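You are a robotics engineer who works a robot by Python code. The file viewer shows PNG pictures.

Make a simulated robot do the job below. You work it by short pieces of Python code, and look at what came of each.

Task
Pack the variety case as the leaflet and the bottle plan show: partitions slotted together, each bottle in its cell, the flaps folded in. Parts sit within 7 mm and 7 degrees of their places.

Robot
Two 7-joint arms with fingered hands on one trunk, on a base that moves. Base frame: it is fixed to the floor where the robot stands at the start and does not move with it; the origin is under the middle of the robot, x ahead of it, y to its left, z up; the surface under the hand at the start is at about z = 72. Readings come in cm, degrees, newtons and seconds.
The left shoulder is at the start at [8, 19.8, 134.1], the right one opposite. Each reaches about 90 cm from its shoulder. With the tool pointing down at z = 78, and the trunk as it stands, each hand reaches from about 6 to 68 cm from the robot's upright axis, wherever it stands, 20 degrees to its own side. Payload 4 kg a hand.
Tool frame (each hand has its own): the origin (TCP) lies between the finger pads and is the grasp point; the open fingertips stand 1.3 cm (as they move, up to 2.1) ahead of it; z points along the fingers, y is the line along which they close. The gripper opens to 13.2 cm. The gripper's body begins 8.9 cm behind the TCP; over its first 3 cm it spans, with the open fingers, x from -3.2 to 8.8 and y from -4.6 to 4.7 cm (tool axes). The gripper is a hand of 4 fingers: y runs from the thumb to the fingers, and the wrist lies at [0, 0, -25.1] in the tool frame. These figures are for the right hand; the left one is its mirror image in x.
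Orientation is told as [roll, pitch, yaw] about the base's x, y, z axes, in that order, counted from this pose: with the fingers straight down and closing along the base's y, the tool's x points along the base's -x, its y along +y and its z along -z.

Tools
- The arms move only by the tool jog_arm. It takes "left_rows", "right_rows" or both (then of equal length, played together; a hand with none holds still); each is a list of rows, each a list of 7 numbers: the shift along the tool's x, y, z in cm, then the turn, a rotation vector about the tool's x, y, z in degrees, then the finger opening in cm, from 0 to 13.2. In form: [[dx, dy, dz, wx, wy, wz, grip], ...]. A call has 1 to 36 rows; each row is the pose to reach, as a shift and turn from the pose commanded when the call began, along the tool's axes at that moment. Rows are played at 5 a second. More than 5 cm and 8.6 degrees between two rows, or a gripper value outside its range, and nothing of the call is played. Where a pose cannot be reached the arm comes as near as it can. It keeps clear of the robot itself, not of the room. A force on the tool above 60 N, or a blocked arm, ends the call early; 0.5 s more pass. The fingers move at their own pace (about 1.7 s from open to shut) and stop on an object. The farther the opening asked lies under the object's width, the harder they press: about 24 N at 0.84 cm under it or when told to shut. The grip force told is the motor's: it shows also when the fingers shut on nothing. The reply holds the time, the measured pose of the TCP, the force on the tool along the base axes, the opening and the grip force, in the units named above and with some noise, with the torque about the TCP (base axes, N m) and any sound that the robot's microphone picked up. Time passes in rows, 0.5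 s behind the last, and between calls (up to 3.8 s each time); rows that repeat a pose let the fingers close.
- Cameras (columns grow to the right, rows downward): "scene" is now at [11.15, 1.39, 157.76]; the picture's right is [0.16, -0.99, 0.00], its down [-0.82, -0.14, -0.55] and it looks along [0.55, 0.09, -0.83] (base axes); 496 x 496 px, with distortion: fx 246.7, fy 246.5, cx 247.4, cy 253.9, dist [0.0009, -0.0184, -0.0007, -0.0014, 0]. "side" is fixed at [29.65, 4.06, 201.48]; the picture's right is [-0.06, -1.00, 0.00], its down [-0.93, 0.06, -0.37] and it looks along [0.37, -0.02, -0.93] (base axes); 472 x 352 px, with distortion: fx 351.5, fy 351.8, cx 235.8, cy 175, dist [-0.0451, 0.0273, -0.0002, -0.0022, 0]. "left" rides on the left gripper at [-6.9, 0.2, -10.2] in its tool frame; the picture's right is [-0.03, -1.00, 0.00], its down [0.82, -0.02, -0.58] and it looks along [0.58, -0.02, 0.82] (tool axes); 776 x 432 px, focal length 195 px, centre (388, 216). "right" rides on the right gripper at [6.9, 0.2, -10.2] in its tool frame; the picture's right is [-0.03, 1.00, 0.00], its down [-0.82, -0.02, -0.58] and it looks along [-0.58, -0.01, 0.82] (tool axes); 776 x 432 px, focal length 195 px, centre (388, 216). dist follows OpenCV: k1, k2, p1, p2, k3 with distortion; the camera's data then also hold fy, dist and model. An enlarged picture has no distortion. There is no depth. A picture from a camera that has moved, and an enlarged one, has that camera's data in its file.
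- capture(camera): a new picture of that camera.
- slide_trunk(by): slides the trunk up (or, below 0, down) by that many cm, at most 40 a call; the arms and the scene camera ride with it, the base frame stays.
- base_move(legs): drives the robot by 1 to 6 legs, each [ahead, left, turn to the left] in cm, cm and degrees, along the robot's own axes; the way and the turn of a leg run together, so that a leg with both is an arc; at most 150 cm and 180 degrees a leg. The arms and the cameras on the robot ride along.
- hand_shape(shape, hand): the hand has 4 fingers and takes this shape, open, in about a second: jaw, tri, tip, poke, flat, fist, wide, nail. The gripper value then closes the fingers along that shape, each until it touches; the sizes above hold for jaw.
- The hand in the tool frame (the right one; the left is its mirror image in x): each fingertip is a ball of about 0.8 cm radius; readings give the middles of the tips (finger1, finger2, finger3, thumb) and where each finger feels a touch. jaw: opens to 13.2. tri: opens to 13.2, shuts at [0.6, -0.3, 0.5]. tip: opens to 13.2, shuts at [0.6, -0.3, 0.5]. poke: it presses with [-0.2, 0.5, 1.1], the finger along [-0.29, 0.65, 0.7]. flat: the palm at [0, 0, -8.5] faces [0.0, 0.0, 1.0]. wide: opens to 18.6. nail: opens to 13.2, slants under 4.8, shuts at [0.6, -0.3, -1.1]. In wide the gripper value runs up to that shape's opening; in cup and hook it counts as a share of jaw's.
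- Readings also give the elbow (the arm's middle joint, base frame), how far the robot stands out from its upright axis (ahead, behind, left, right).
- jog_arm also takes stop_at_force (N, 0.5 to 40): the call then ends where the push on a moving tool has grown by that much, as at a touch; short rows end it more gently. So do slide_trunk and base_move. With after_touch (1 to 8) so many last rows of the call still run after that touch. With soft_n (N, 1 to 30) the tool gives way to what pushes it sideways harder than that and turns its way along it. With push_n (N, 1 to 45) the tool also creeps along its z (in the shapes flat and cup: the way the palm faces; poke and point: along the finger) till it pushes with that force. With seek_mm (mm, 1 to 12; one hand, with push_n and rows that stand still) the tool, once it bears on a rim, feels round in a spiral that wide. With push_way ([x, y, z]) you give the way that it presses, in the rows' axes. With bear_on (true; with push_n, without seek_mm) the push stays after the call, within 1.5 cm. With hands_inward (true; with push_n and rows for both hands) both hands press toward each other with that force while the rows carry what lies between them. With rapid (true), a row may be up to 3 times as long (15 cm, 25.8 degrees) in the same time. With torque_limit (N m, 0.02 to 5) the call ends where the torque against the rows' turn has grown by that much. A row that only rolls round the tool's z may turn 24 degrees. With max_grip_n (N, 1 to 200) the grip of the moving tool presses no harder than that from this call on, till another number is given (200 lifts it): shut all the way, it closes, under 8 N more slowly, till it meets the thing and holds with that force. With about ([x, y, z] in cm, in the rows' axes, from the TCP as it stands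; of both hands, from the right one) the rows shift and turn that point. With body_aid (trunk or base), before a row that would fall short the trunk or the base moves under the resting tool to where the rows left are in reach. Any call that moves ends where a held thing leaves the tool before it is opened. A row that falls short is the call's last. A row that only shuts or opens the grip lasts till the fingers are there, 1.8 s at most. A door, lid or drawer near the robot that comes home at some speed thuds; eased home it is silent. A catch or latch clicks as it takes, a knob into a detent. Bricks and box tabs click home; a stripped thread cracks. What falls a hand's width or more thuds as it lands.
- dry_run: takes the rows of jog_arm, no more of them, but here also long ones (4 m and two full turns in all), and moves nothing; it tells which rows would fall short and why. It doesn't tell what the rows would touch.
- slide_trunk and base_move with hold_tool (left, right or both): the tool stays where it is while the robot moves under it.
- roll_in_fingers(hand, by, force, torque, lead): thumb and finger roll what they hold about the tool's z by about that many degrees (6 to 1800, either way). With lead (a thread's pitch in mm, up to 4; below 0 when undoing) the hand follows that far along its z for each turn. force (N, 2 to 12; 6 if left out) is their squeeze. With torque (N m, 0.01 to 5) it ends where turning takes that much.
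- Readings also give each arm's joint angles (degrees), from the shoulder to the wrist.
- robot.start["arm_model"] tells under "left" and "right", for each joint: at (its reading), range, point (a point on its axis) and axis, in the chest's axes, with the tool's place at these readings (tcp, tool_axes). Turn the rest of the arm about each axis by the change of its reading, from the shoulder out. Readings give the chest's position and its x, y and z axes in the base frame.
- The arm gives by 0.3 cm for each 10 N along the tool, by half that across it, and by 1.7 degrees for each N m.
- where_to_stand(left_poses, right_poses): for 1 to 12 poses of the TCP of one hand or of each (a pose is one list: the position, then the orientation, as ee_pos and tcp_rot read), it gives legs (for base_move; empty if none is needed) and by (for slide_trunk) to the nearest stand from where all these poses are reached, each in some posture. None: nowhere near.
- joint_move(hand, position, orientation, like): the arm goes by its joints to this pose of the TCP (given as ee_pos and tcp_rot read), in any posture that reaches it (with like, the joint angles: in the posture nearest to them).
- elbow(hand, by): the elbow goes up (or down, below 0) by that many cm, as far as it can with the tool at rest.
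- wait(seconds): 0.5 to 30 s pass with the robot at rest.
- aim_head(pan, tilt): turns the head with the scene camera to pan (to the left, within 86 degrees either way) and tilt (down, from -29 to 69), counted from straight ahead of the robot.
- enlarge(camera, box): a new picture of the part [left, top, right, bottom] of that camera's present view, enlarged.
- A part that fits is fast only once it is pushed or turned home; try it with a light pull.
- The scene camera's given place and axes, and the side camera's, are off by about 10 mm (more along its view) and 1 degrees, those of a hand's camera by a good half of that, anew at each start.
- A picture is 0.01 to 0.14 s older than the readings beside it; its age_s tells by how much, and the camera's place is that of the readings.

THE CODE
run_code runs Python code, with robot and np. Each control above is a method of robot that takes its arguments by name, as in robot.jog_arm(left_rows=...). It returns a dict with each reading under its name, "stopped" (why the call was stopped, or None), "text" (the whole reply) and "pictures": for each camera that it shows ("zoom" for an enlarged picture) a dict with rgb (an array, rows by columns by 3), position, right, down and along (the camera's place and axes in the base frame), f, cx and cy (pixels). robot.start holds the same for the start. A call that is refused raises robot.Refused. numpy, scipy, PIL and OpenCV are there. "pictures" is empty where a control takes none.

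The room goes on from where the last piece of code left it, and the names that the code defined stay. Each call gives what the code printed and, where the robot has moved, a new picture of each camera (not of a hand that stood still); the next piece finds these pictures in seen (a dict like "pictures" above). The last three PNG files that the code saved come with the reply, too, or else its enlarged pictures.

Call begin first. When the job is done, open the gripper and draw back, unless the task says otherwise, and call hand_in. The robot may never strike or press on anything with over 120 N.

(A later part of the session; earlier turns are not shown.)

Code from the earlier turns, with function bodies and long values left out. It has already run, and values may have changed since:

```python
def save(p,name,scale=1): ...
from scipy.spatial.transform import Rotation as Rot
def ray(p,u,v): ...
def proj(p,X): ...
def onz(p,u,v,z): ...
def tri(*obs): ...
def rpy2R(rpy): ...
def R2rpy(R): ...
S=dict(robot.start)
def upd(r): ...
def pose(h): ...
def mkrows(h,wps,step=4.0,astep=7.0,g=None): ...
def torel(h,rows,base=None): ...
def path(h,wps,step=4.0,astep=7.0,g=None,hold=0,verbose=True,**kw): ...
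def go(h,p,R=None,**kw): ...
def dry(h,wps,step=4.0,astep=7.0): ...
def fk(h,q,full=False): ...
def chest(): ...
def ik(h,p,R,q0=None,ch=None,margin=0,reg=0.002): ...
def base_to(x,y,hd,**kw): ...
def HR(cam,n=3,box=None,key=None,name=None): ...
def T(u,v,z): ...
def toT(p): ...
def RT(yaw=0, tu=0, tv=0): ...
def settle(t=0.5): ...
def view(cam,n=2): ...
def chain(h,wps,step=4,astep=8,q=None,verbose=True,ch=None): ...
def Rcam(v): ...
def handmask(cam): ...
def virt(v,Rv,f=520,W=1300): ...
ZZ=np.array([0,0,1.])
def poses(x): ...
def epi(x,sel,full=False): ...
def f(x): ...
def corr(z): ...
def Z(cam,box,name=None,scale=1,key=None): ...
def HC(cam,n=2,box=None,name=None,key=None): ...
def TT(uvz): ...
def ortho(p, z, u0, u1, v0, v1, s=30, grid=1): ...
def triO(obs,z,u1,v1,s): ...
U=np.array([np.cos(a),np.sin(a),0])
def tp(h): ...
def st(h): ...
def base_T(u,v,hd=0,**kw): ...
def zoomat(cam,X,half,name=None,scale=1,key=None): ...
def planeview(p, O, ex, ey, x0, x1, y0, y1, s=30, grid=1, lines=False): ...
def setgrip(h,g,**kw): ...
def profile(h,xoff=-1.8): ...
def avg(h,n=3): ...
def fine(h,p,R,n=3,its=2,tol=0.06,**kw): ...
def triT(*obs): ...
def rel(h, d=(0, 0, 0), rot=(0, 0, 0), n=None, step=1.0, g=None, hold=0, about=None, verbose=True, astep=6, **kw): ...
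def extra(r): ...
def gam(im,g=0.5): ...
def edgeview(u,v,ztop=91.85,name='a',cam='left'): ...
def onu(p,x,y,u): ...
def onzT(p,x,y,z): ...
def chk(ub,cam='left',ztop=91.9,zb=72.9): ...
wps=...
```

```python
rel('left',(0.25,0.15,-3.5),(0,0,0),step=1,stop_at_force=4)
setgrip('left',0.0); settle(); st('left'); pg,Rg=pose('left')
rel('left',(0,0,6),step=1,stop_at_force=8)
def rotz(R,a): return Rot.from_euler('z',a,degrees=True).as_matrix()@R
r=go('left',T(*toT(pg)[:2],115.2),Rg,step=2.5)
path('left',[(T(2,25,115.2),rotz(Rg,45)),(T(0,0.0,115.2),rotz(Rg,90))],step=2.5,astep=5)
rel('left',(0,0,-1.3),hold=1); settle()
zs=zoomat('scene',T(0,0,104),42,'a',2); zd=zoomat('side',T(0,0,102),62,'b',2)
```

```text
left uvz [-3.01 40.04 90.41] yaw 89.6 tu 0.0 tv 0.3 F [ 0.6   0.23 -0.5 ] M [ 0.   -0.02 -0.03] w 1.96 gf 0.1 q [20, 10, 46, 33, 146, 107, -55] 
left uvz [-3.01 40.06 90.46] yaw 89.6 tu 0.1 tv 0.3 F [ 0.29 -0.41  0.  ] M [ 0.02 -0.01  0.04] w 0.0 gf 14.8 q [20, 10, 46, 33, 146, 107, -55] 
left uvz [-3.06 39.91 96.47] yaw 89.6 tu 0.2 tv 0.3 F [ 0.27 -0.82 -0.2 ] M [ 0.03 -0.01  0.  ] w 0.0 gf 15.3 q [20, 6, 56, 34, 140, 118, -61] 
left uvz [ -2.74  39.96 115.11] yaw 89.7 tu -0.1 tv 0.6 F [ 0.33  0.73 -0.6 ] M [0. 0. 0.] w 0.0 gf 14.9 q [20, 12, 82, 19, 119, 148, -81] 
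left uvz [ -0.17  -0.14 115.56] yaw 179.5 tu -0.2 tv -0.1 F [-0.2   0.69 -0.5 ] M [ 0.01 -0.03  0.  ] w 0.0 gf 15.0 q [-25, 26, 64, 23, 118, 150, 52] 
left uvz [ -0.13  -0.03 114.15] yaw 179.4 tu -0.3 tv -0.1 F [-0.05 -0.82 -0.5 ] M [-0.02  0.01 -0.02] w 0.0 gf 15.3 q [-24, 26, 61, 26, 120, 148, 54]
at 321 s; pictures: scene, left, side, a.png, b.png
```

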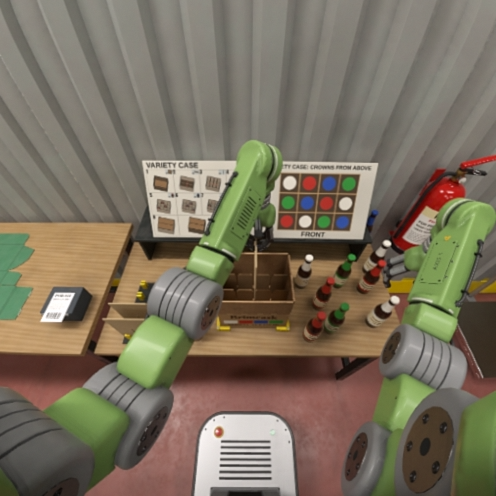

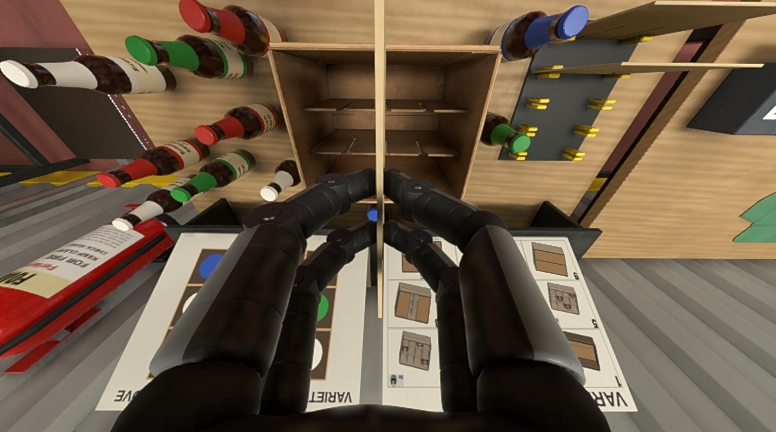

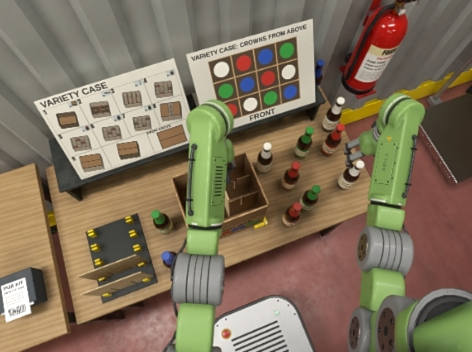

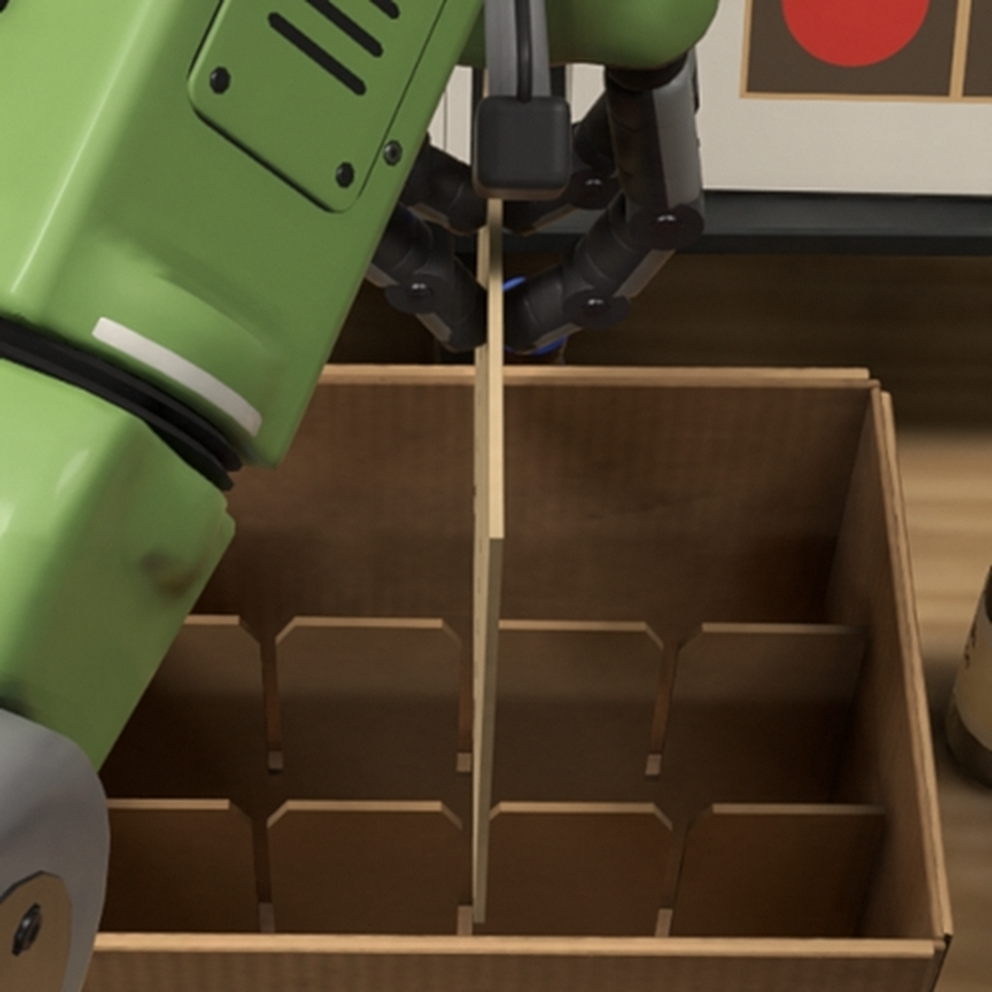

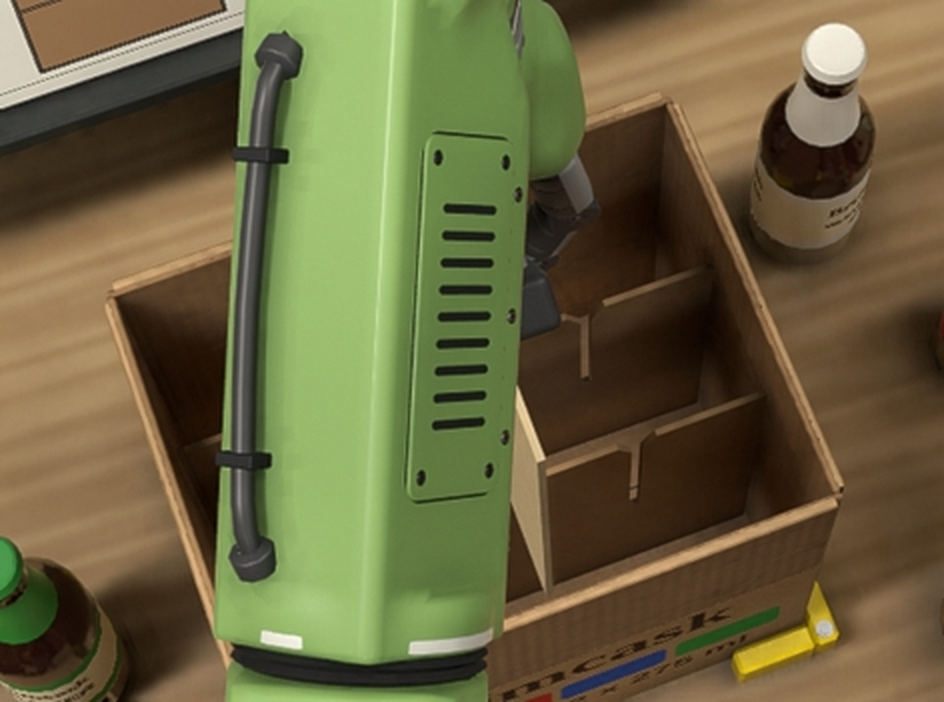

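```python
path('right',[(T(-3,-32,107),RT(40)),(T(0,-20,104),RT(90))],g=13.2); settle()
z=HC('right',3,box=[200,60,576,432],key='r1',name='b')
O=TT([0,0,0]); 
save(gam(planeview('r1',TT([0,-0.2,0]),-U,-ZZ,-11,11,-118,-86,35,1),0.7),'a.png')
```

```text
right uvz [ -0.09 -20.01 104.27] yaw 89.9 tu -0.1 tv -0.2 F [-0.25 -0.13  0.3 ] M [0.03 0.01 0.02] w 13.19 gf 0.0 q [3, 4, 78, 18, 136, 124, -47]
at 326 s; pictures: scene, right, side, b.png, a.png
```

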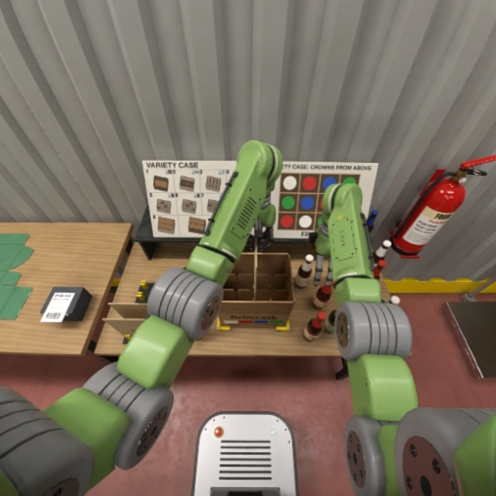

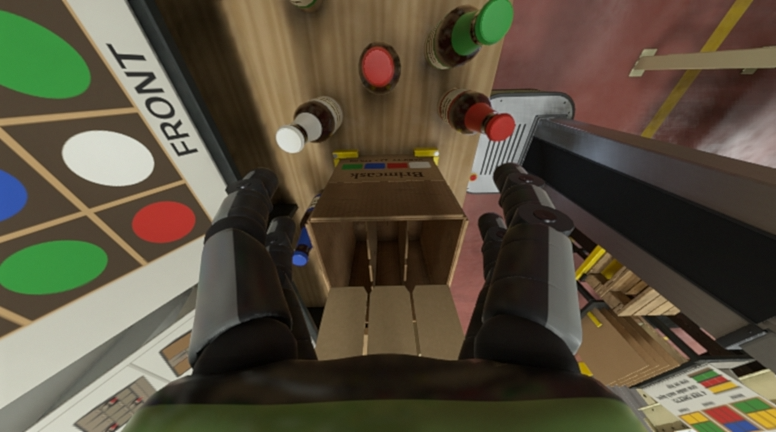

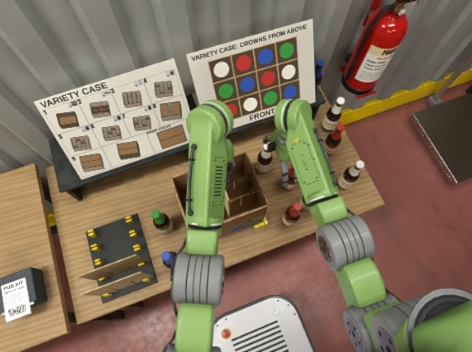

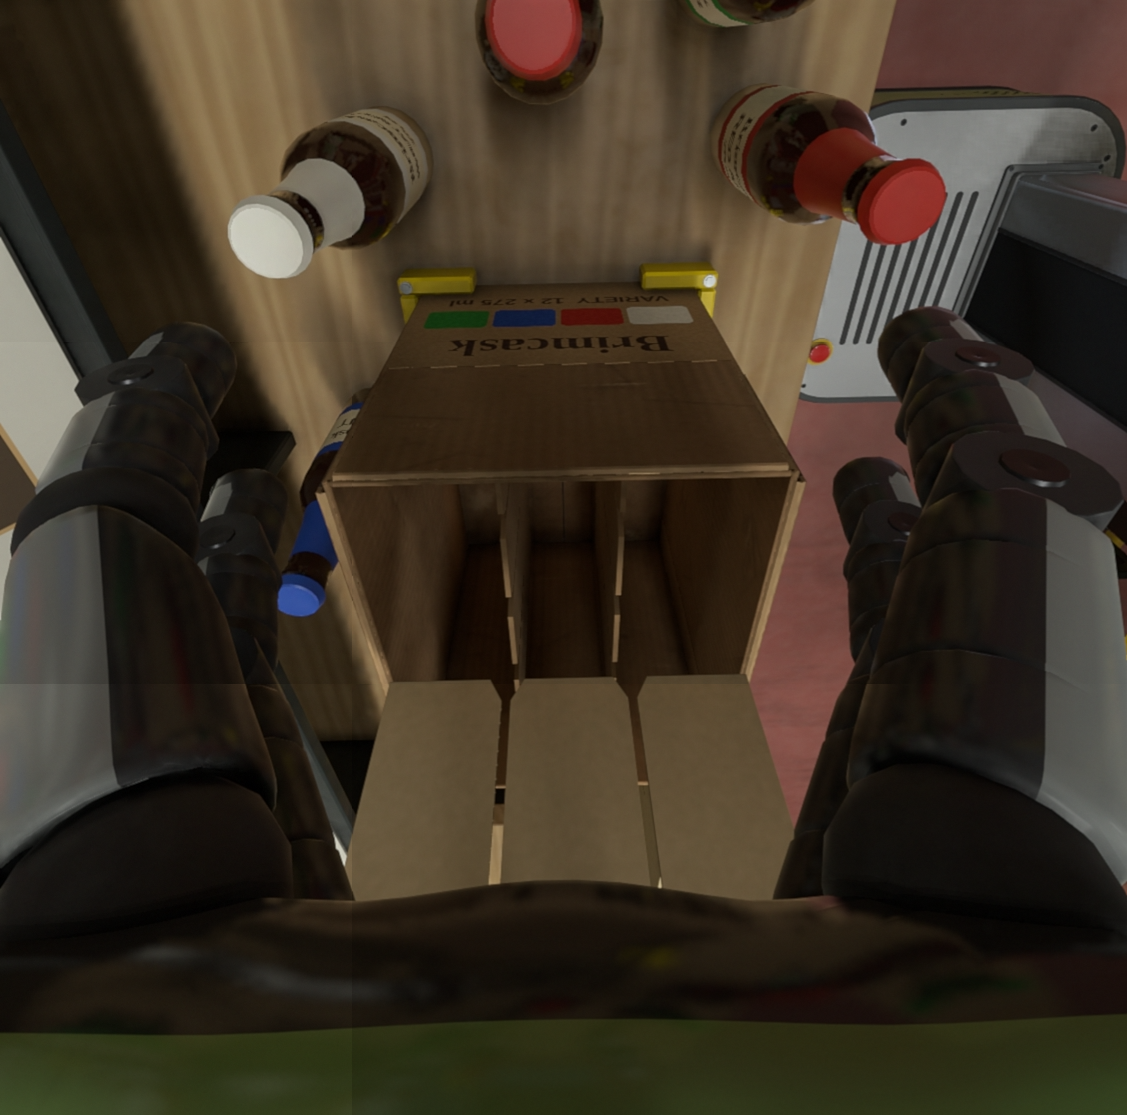

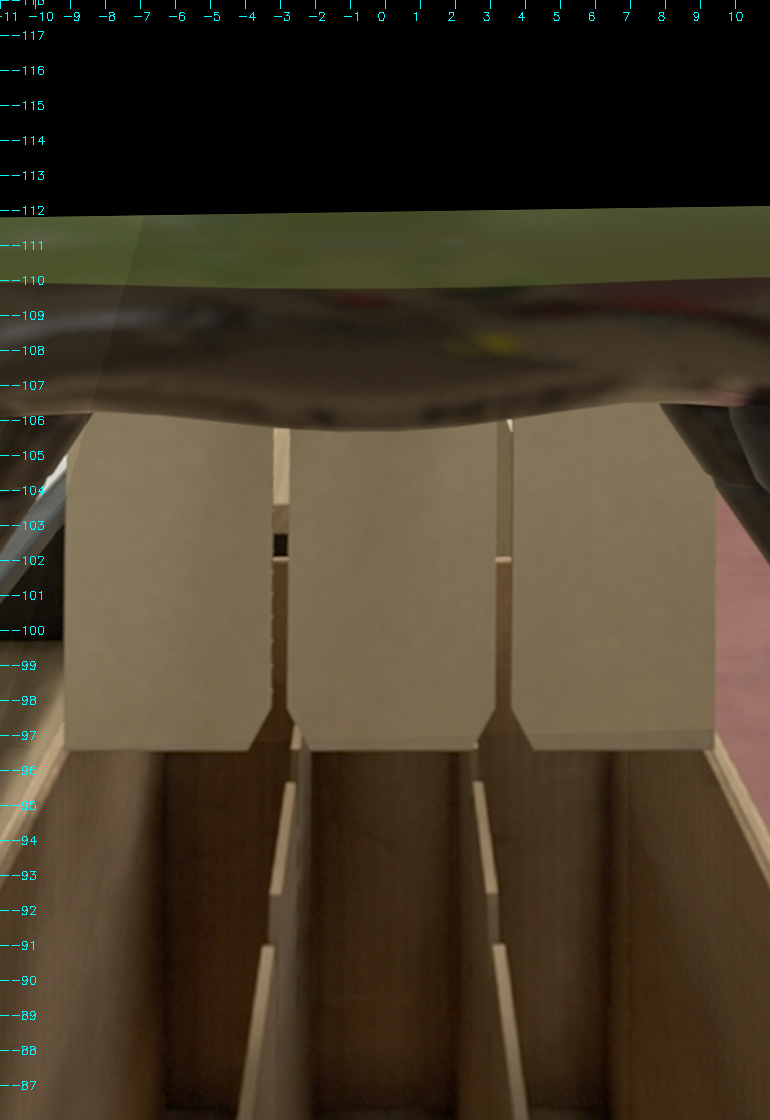

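```python
zs=zoomat('scene',T(0,0,104),42,key='s',scale=2); 
print('bot near',onu('s',479,921,-9.4),'top near',onu('s',496,537,-9.4))
print('front slot',onu('s',(443+500)/2,807,-3.05),'rear slot',onu('s',(295+645)/2,625,3.3), 'bottom of slots',onu('s',464.5,915,-3.05),onu('s',464,760,3.3))
z=Z('left',[330,0,430,56],key='z1'); z=Z('left',[330,90,430,146],key='z2'); z3=Z('left',[330,265,430,321],key='z3'); print('cam',toT(z['position']))
save(gam(np.hstack([ortho('z1',96.6,-11,-5,-2,2,100,0.5),ortho('z2',91.75,-4,2,-2,2,100,0.5),ortho('z1',115.6,-10,-4,-2,2,100,0.5),ortho('z3',115.6,4,10,-2,2,100,0.5)]),0.7),'a.png')
```

```text
bot near [-9.4  -0.07 96.85] top near [ -9.4    0.06 115.46]
front slot [-3.05 -0.06 91.57] rear slot [ 3.3  -0.08 91.62] bottom of slots [-3.05 -0.02 84.47] [ 3.3  -0.09 83.16]
cam [ -6.66   0.23 123.98]
at 326 s; pictures: a.png
```

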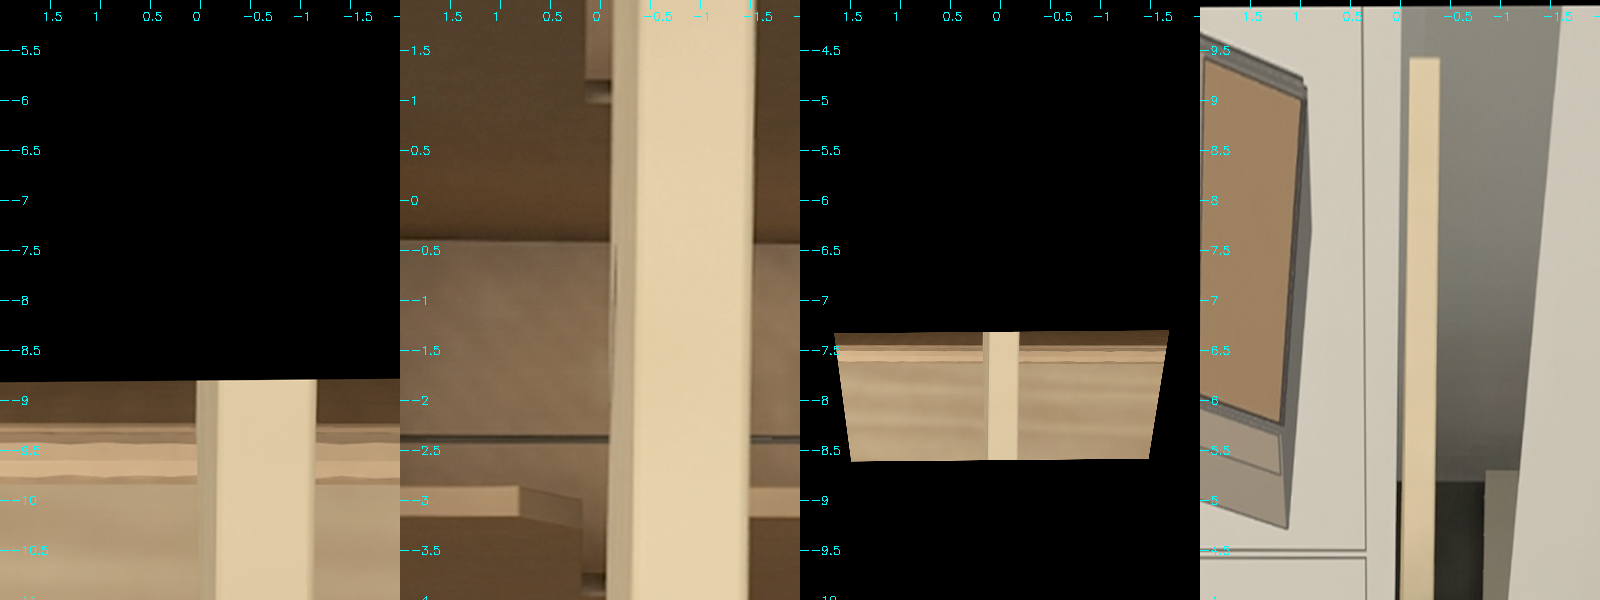

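```python
rel('left',(0.18,0.09,0),(0.25,0,0.7),hold=2)
r=rel('left',(0,0,-4.3),step=0.3,stop_at_force=2); settle()
def sideview(v,z0=-102,z1=-86):
    z=HC('right',3,box=[260,150,518,400],key='r1')
    return gam(planeview('r1',TT([0,v-0.15,0]),-U,-ZZ,-11,11,z0,z1,50,1),0.7)
save(sideview(0),'a.png')
zs=zoomat('scene',T(0,0,93),22,'b',1.6)
```

```text
left uvz [  0.13   0.08 114.  ] yaw -179.6 tu -0.4 tv 0.3 F [-0.04  0.22 -0.4 ] M [ 0.03  0.   -0.01] w 0.0 gf 15.2 q [-24, 26, 60, 26, 120, 148, 54] 
left uvz [ -0.1    0.22 109.83] yaw -179.9 tu -0.3 tv 0.1 F [-0.02 -0.41  0.2 ] M [ 0.01 -0.03 -0.02] w 0.0 gf 14.8 q [-24, 24, 54, 32, 124, 142, 59]
at 330 s; pictures: scene, left, side, a.png, b.png
```

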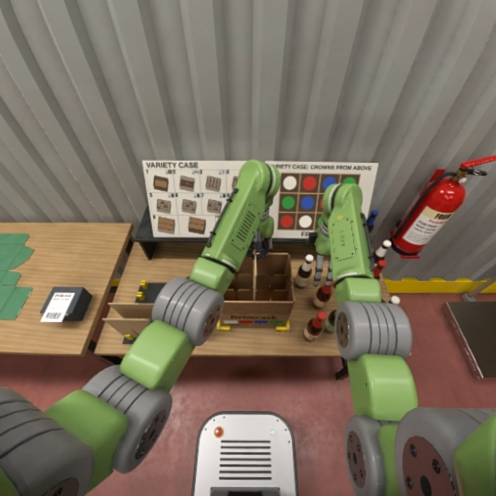

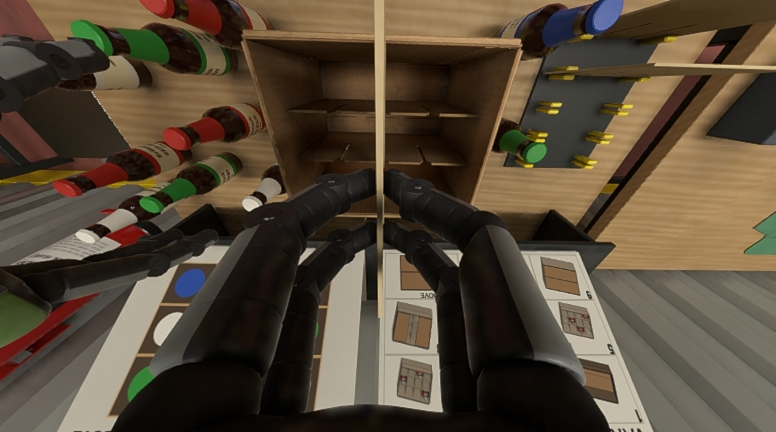

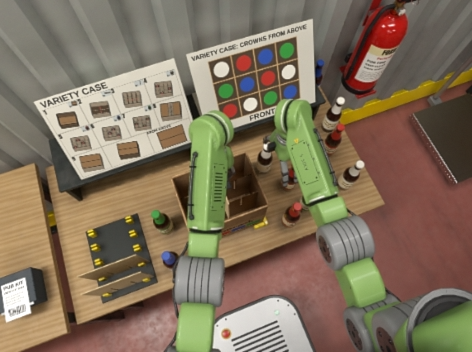

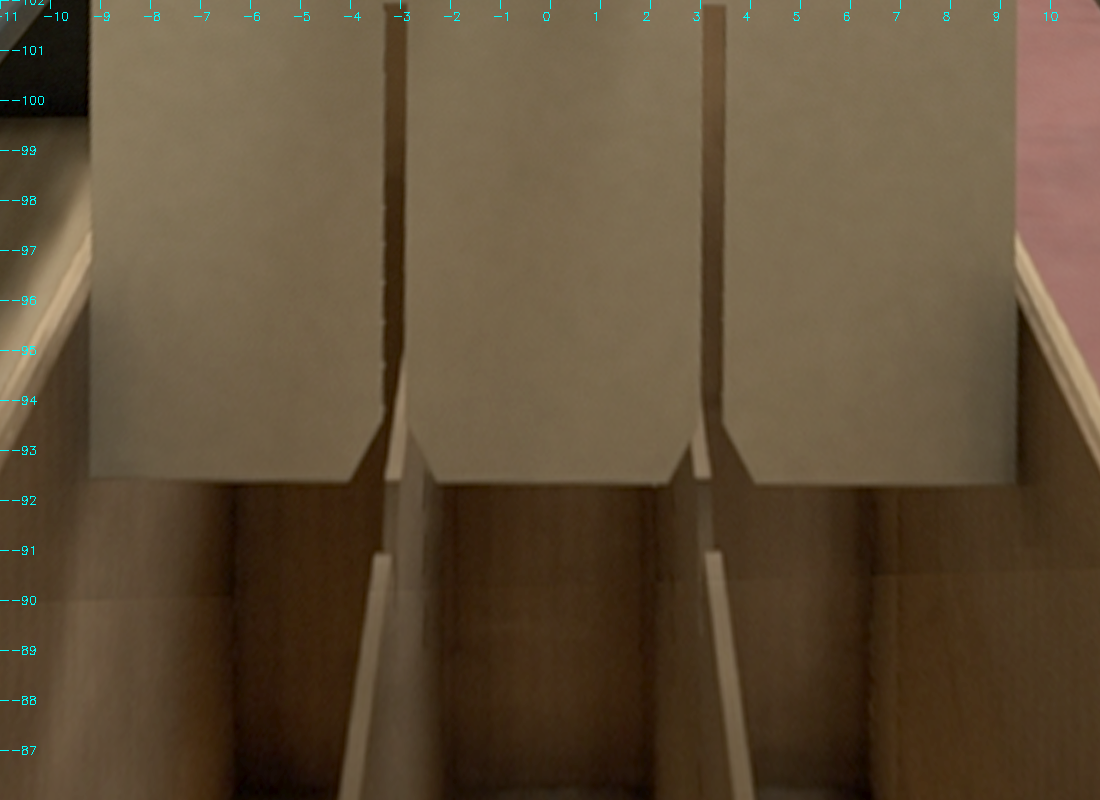

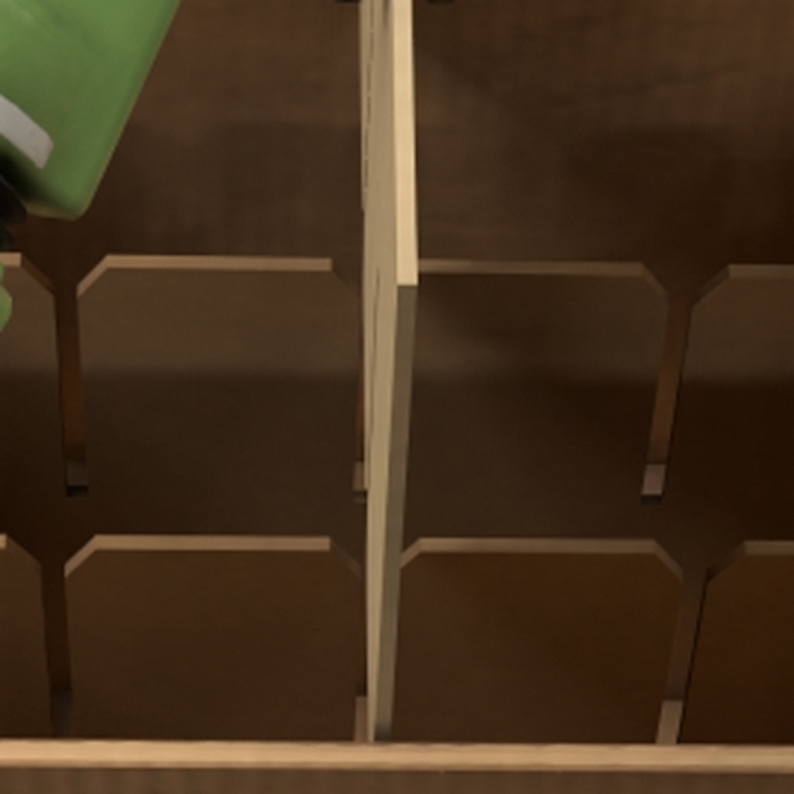

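```python
rel('left',(0.08,0,0),hold=1)
r=rel('left',(0,0,-8.5),step=0.3,stop_at_force=2); settle(); print(S['left_mean force'])
save(sideview(0),'a.png')
zs=zoomat('scene',T(0,0,93),22,'b',1.6)
```

```text
left uvz [ -0.07   0.24 109.83] yaw -179.9 tu -0.3 tv -0.0 F [ 0.67 -0.53 -1.1 ] M [-0.01  0.01 -0.02] w 0.0 gf 15.2 q [-24, 24, 54, 32, 124, 142, 59] 
left uvz [  0.09   0.22 101.35] yaw -179.8 tu -0.4 tv 0.1 F [-0.25 -0.13 -0.4 ] M [-0.01 -0.02  0.  ] w 0.0 gf 15.1 q [-24, 24, 40, 38, 134, 128, 69] 
[0.35, 0.37, -0.05]
at 337 s; pictures: scene, left, side, a.png, b.png
```

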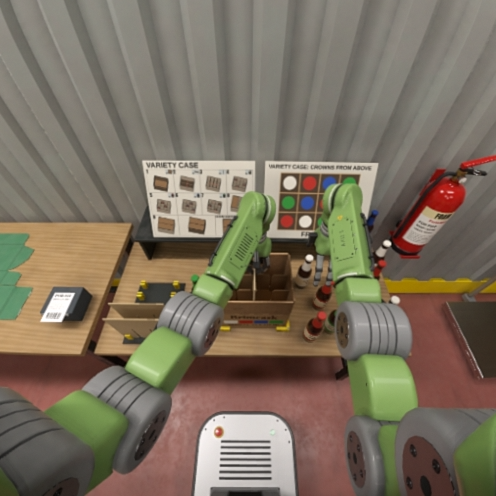

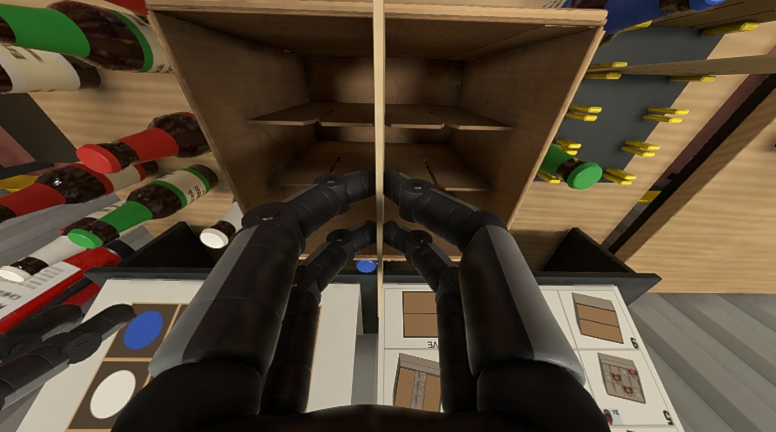

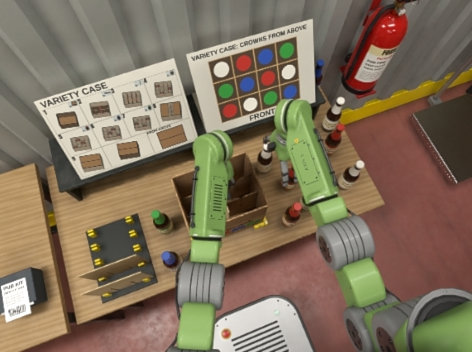

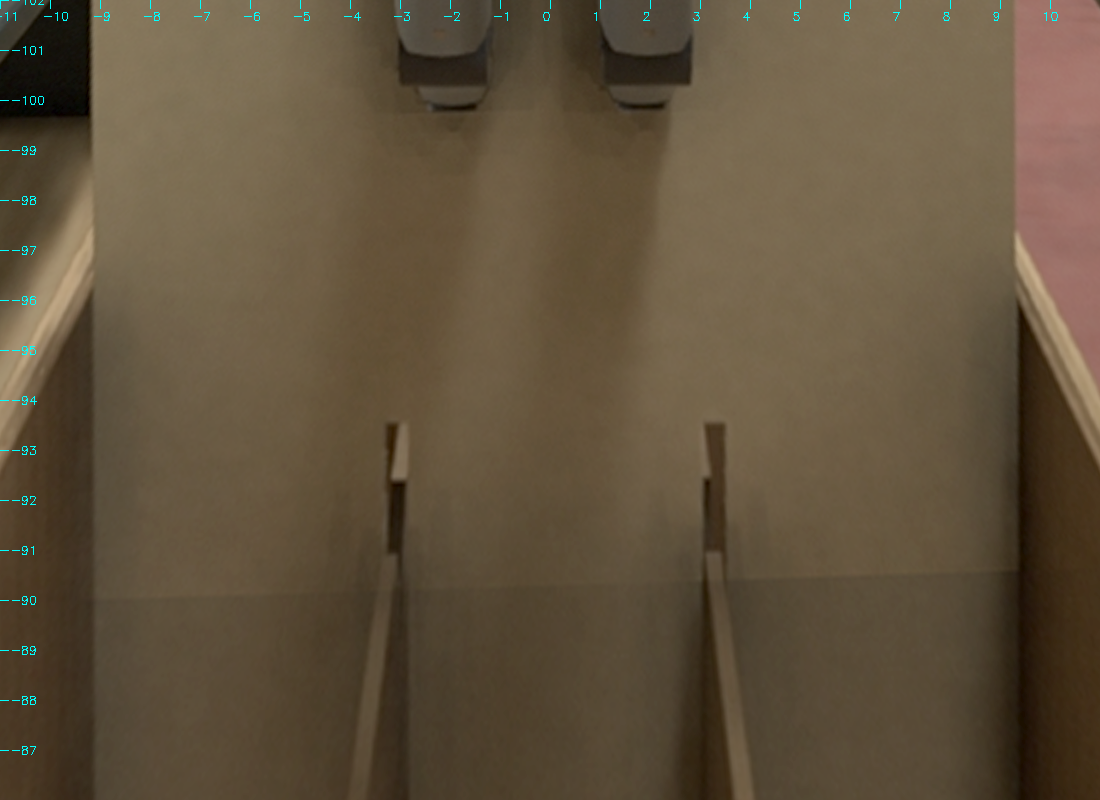

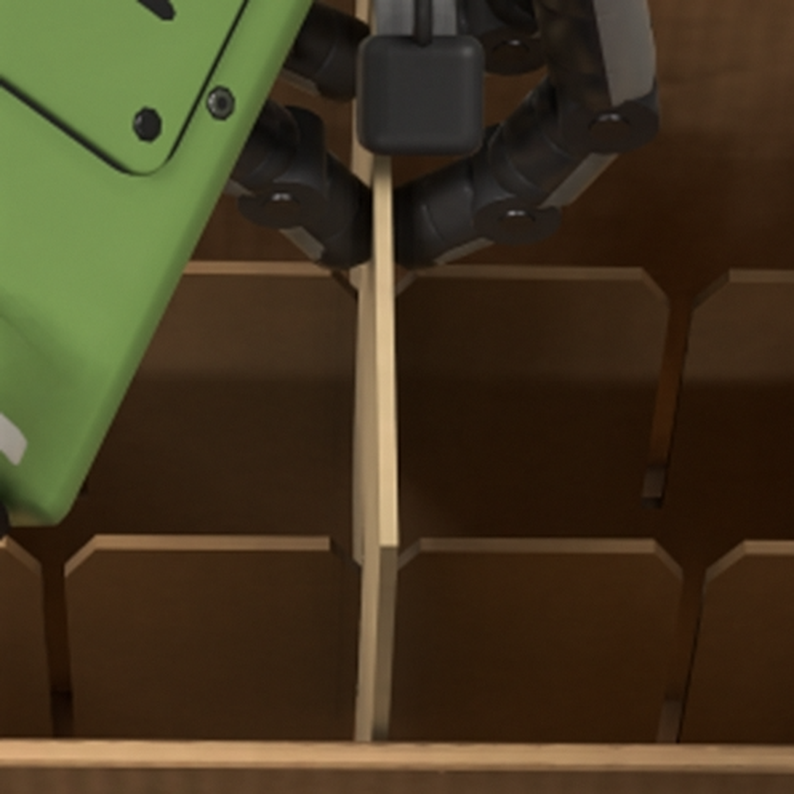

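```python
rel('left',(0.12,-0.05,-0.5),hold=1)
r=rel('left',(0,0,-10),step=0.3,stop_at_force=4); settle(); print(S['left_mean force'])
if not r['stopped']:
    r=rel('left',(0,0,-1.5),step=0.1,stop_at_force=4); settle(); print(S['left_mean force'])
save(sideview(0),'a.png')
zs=zoomat('scene',T(0,0,93),30,'b',1.6)
```

```text
left uvz [  0.3    0.2  100.79] yaw -179.8 tu -0.3 tv 0.3 F [ 0.3   0.64 -0.3 ] M [-0.    0.03 -0.01] w 0.0 gf 15.0 q [-24, 24, 39, 38, 135, 127, 69] 
left uvz [ 0.24  0.15 90.63] yaw -179.7 tu -0.3 tv 0.2 F [-0.25 -0.13  0.  ] M [0.02 0.02 0.  ] w 0.0 gf 15.1 q [-24, 31, 20, 36, 147, 106, 81] 
[-0.21, 0.43, 0.33]
left uvz [ 0.21  0.15 90.13] yaw -179.8 tu -0.3 tv 0.2 F [0.02 0.41 0.4 ] M [ 0.01  0.05 -0.01] w 0.0 gf 15.1 q [-24, 31, 20, 36, 147, 104, 82] stopped in row 10 (left hand): the force on the tool changed by as much as was asked; the commanded pose now lies on the row's line, as far along as the tool got
   >> stopped in row 10 (left hand): the force on the tool changed by as much as was asked; the commanded pose now lies on the row's line, as far along as the tool got
[0.09, 0.27, -0.04]
at 349 s; pictures: scene, left, side, a.png, b.png
```

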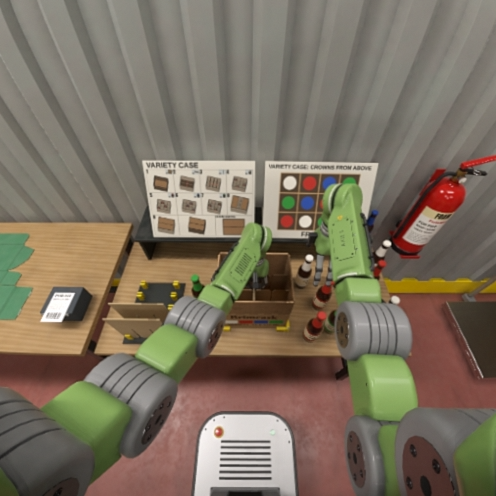

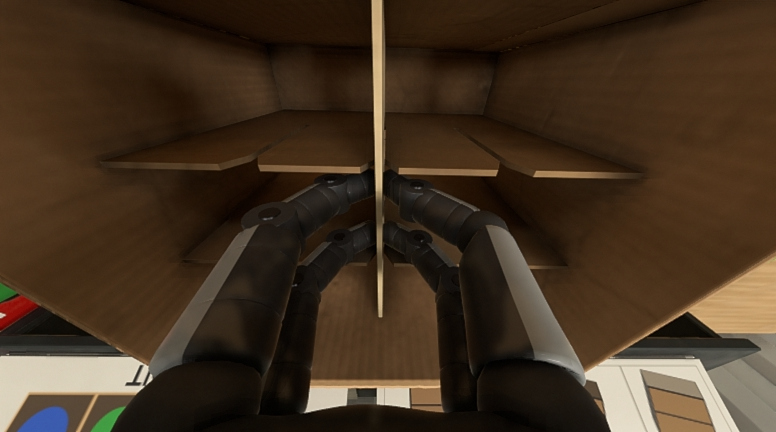

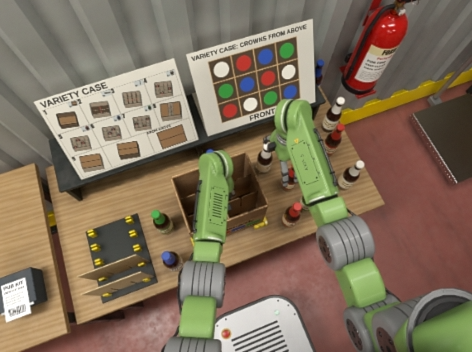

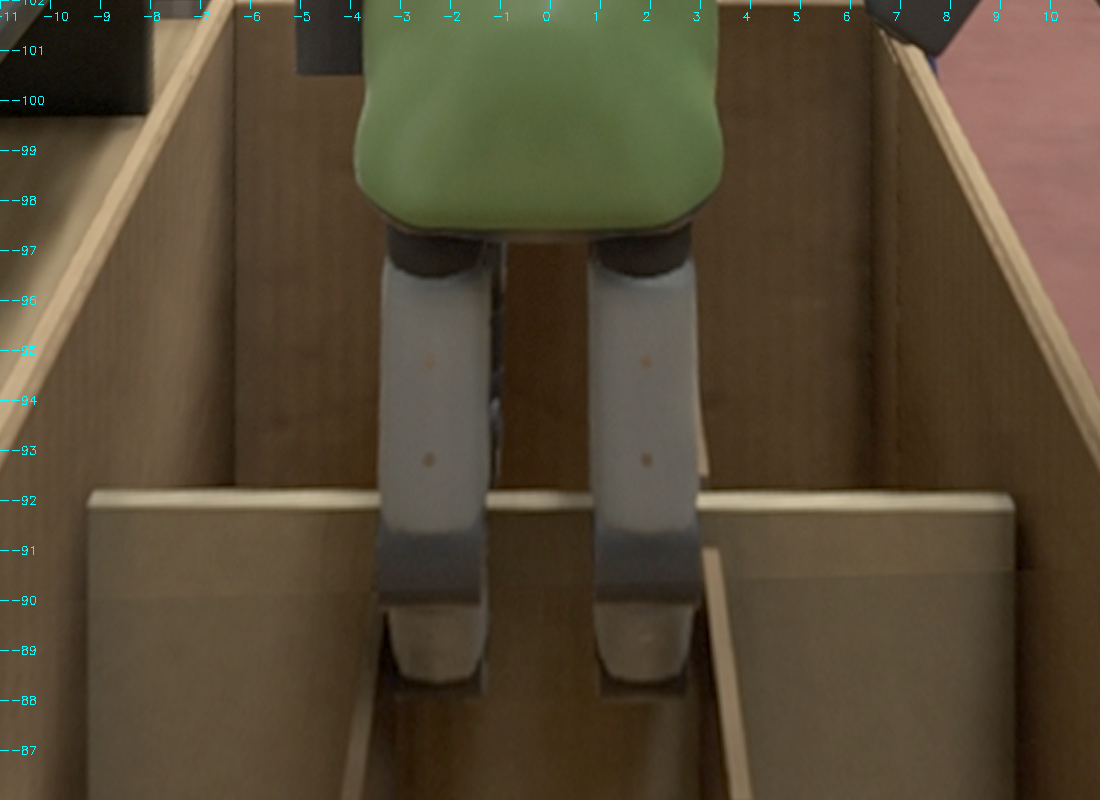

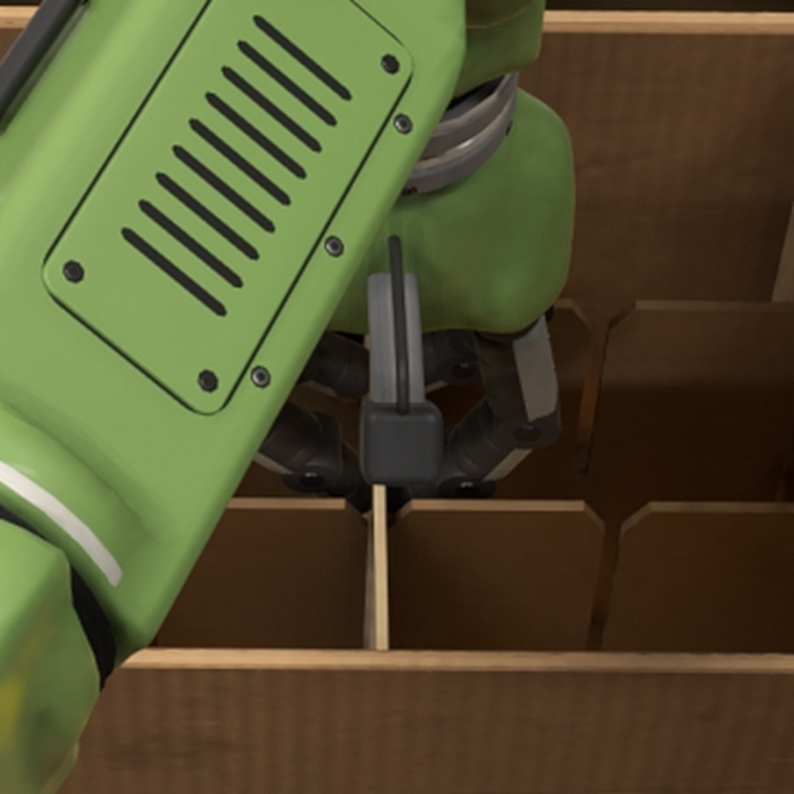

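```python
r=rel('left',(0,0,0),n=6,push_n=4); print(S.get('left_mean force'))
setgrip('left',0.8); setgrip('left',1.8)
rel('left',(0,0,6),step=1); rel('left',(0,0,9),step=2.5)
path('left',[(T(0,20,105),RT(135)),(T(-8.7,39.9,100),RT(90))],g=2.0)
go('left',T(-8.7,39.9,94.5),RT(89.6,0,0.3),hold=1); go('left',T(-8.7,39.9,94),RT(89.6,0,0.3),hold=1)
edgeview(-8.8,39.9)
```

```text
left uvz [ 0.15  0.08 90.07] yaw -179.8 tu -0.2 tv 0.2 F [-0.29  0.41  3.3 ] M [-0.05 -0.    0.01] w 0.0 gf 15.1 q [-24, 31, 19, 36, 147, 104, 82] 
[-0.03, 0.14, 2.83]
left uvz [ 0.1  0.3 95.8] yaw -179.8 tu -0.3 tv 0.2 F [ 0.58 -0.5  -1.  ] M [0.01 0.03 0.01] w 1.79 gf 0.2 q [-24, 26, 30, 40, 140, 118, 75] 
left uvz [  0.06  -0.01 104.7 ] yaw -179.8 tu -0.2 tv 0.2 F [0.71 0.93 0.2 ] M [-0.04 -0.03 -0.03] w 1.79 gf 0.0 q [-24, 24, 43, 39, 129, 136, 64] 
left uvz [ -8.77  39.91 100.33] yaw 90.1 tu -0.1 tv 0.1 F [ 0.7  -0.43  0.3 ] M [0.   0.01 0.01] w 1.98 gf 0.0 q [23, -13, 81, 31, 137, 124, -66] 
left uvz [-8.59 39.8  94.51] yaw 89.6 tu 0.0 tv 0.3 F [ 0.57 -0.18  0.3 ] M [-0.    0.03  0.  ] w 1.98 gf 0.1 q [23, -11, 71, 33, 142, 114, -61] 
left uvz [-8.6  39.95 93.98] yaw 89.6 tu 0.0 tv 0.3 F [ 0.04 -0.22  0.1 ] M [ 0.02  0.03 -0.02] w 1.98 gf 0.0 q [23, -10, 70, 33, 143, 113, -61] 
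cam [ -8.41  46.59 103.9 ] tcp [-8.6  39.95 93.98]
at 363 s; pictures: scene, left, side, a.png
```

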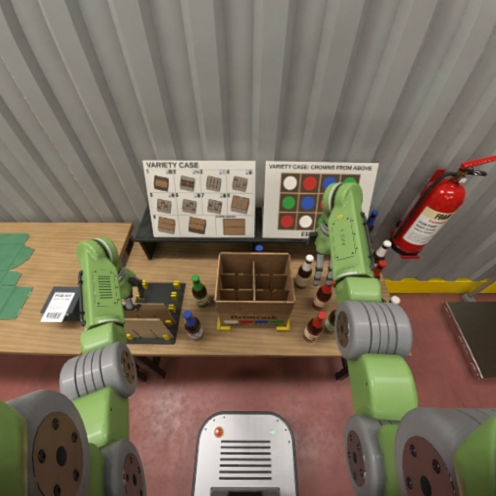

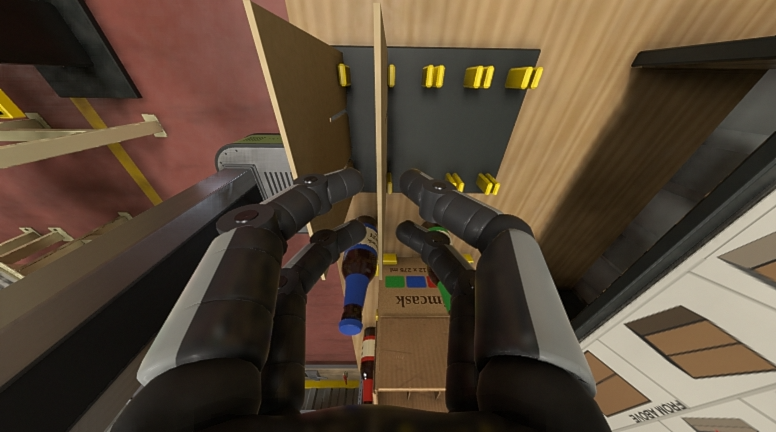

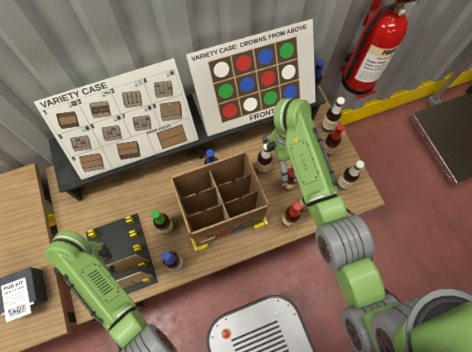

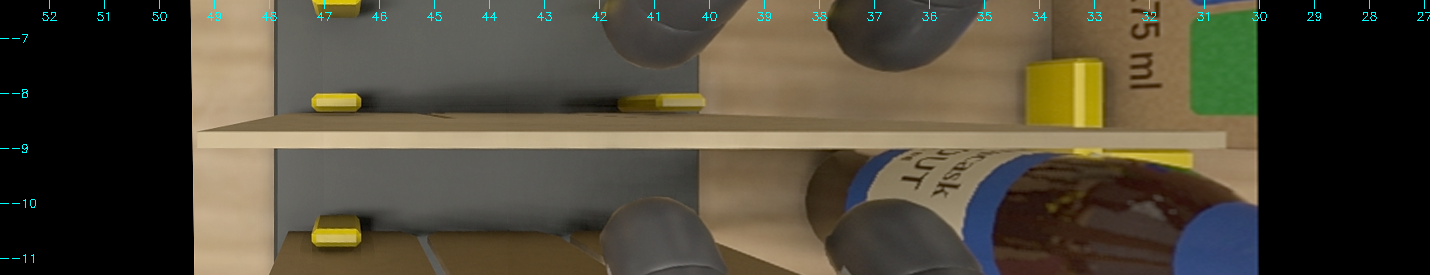

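```python
rel('left',(0.25,-0.1,-3.55),(0,0,0),step=1,stop_at_force=4)
setgrip('left',0.0); settle(); st('left'); pg,Rg=pose('left')
rel('left',(0,0,6),step=1,stop_at_force=8)
path('left',[(T(-7,40,102),Rg),(T(-2,40,108),Rg),(T(-2,40,115.2),Rg)],step=2.5)
path('left',[(T(2,26,115.2),rotz(Rg,45)),(T(0.1,6.27,115.2),rotz(Rg,90.6))],step=2.5,astep=5)
rel('left',(0,0,-1.3),hold=1); settle()
def lookshort(v,zb):
    z=Z('left',[330,0,430,56],key='z1'); z=Z('left',[330,90,430,146],key='z2'); z3=Z('left',[330,265,430,321],key='z3'); print('cam',toT(z['position']))
    save(gam(np.hstack([ortho('z1',zb,-11,-7,v-2,v+2,100,0.5),ortho('z2',91.75,-4,0,v-2,v+2,100,0.5),ortho('z1',zb+19,-10,-6,v-2,v+2,100,0.5),ortho('z3',zb+19,6,10,v-2,v+2,100,0.5)]),0.7),'b.png')
    save(sideview(v,-104,-88),'a.png')
lookshort(6.27,96.5)
```

```text
left uvz [-8.37 39.97 90.51] yaw 89.6 tu 0.0 tv 0.3 F [-0.61  0.72 -0.4 ] M [0.03 0.01 0.03] w 1.98 gf 0.1 q [23, -7, 64, 32, 146, 107, -57] 
left uvz [-8.37 39.96 90.52] yaw 89.6 tu 0.0 tv 0.3 F [ 0.51 -0.05 -0.3 ] M [-0.02  0.01 -0.01] w 0.02 gf 15.1 q [23, -8, 64, 32, 146, 107, -57] 
left uvz [-8.42 40.02 96.3 ] yaw 89.5 tu 0.1 tv 0.4 F [-1.12  0.45 -0.2 ] M [0.02 0.02 0.01] w 0.02 gf 15.2 q [23, -11, 73, 33, 141, 117, -63] 
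left uvz [ -2.04  39.92 115.2 ] yaw 89.6 tu 0.0 tv 0.4 F [-0.48  0.47  0.  ] M [ 0.   -0.02  0.01] w 0.03 gf 14.7 q [20, 14, 84, 12, 123, 144, -78] 
left uvz [  0.07   6.28 115.47] yaw -179.7 tu -0.3 tv -0.4 F [ 0.51 -0.37  0.7 ] M [-0.01 -0.02 -0.01] w 0.06 gf 15.4 q [-18, 20, 72, 22, 118, 151, 46] 
left uvz [  0.21   6.41 114.13] yaw -179.7 tu -0.3 tv -0.4 F [ 0.   0.  -0.3] M [ 0.05 -0.04  0.01] w 0.02 gf 15.3 q [-18, 19, 70, 25, 119, 150, 47] 
cam [ -6.42   6.49 123.97]
at 379 s; pictures: scene, left, side, b.png, a.png
```

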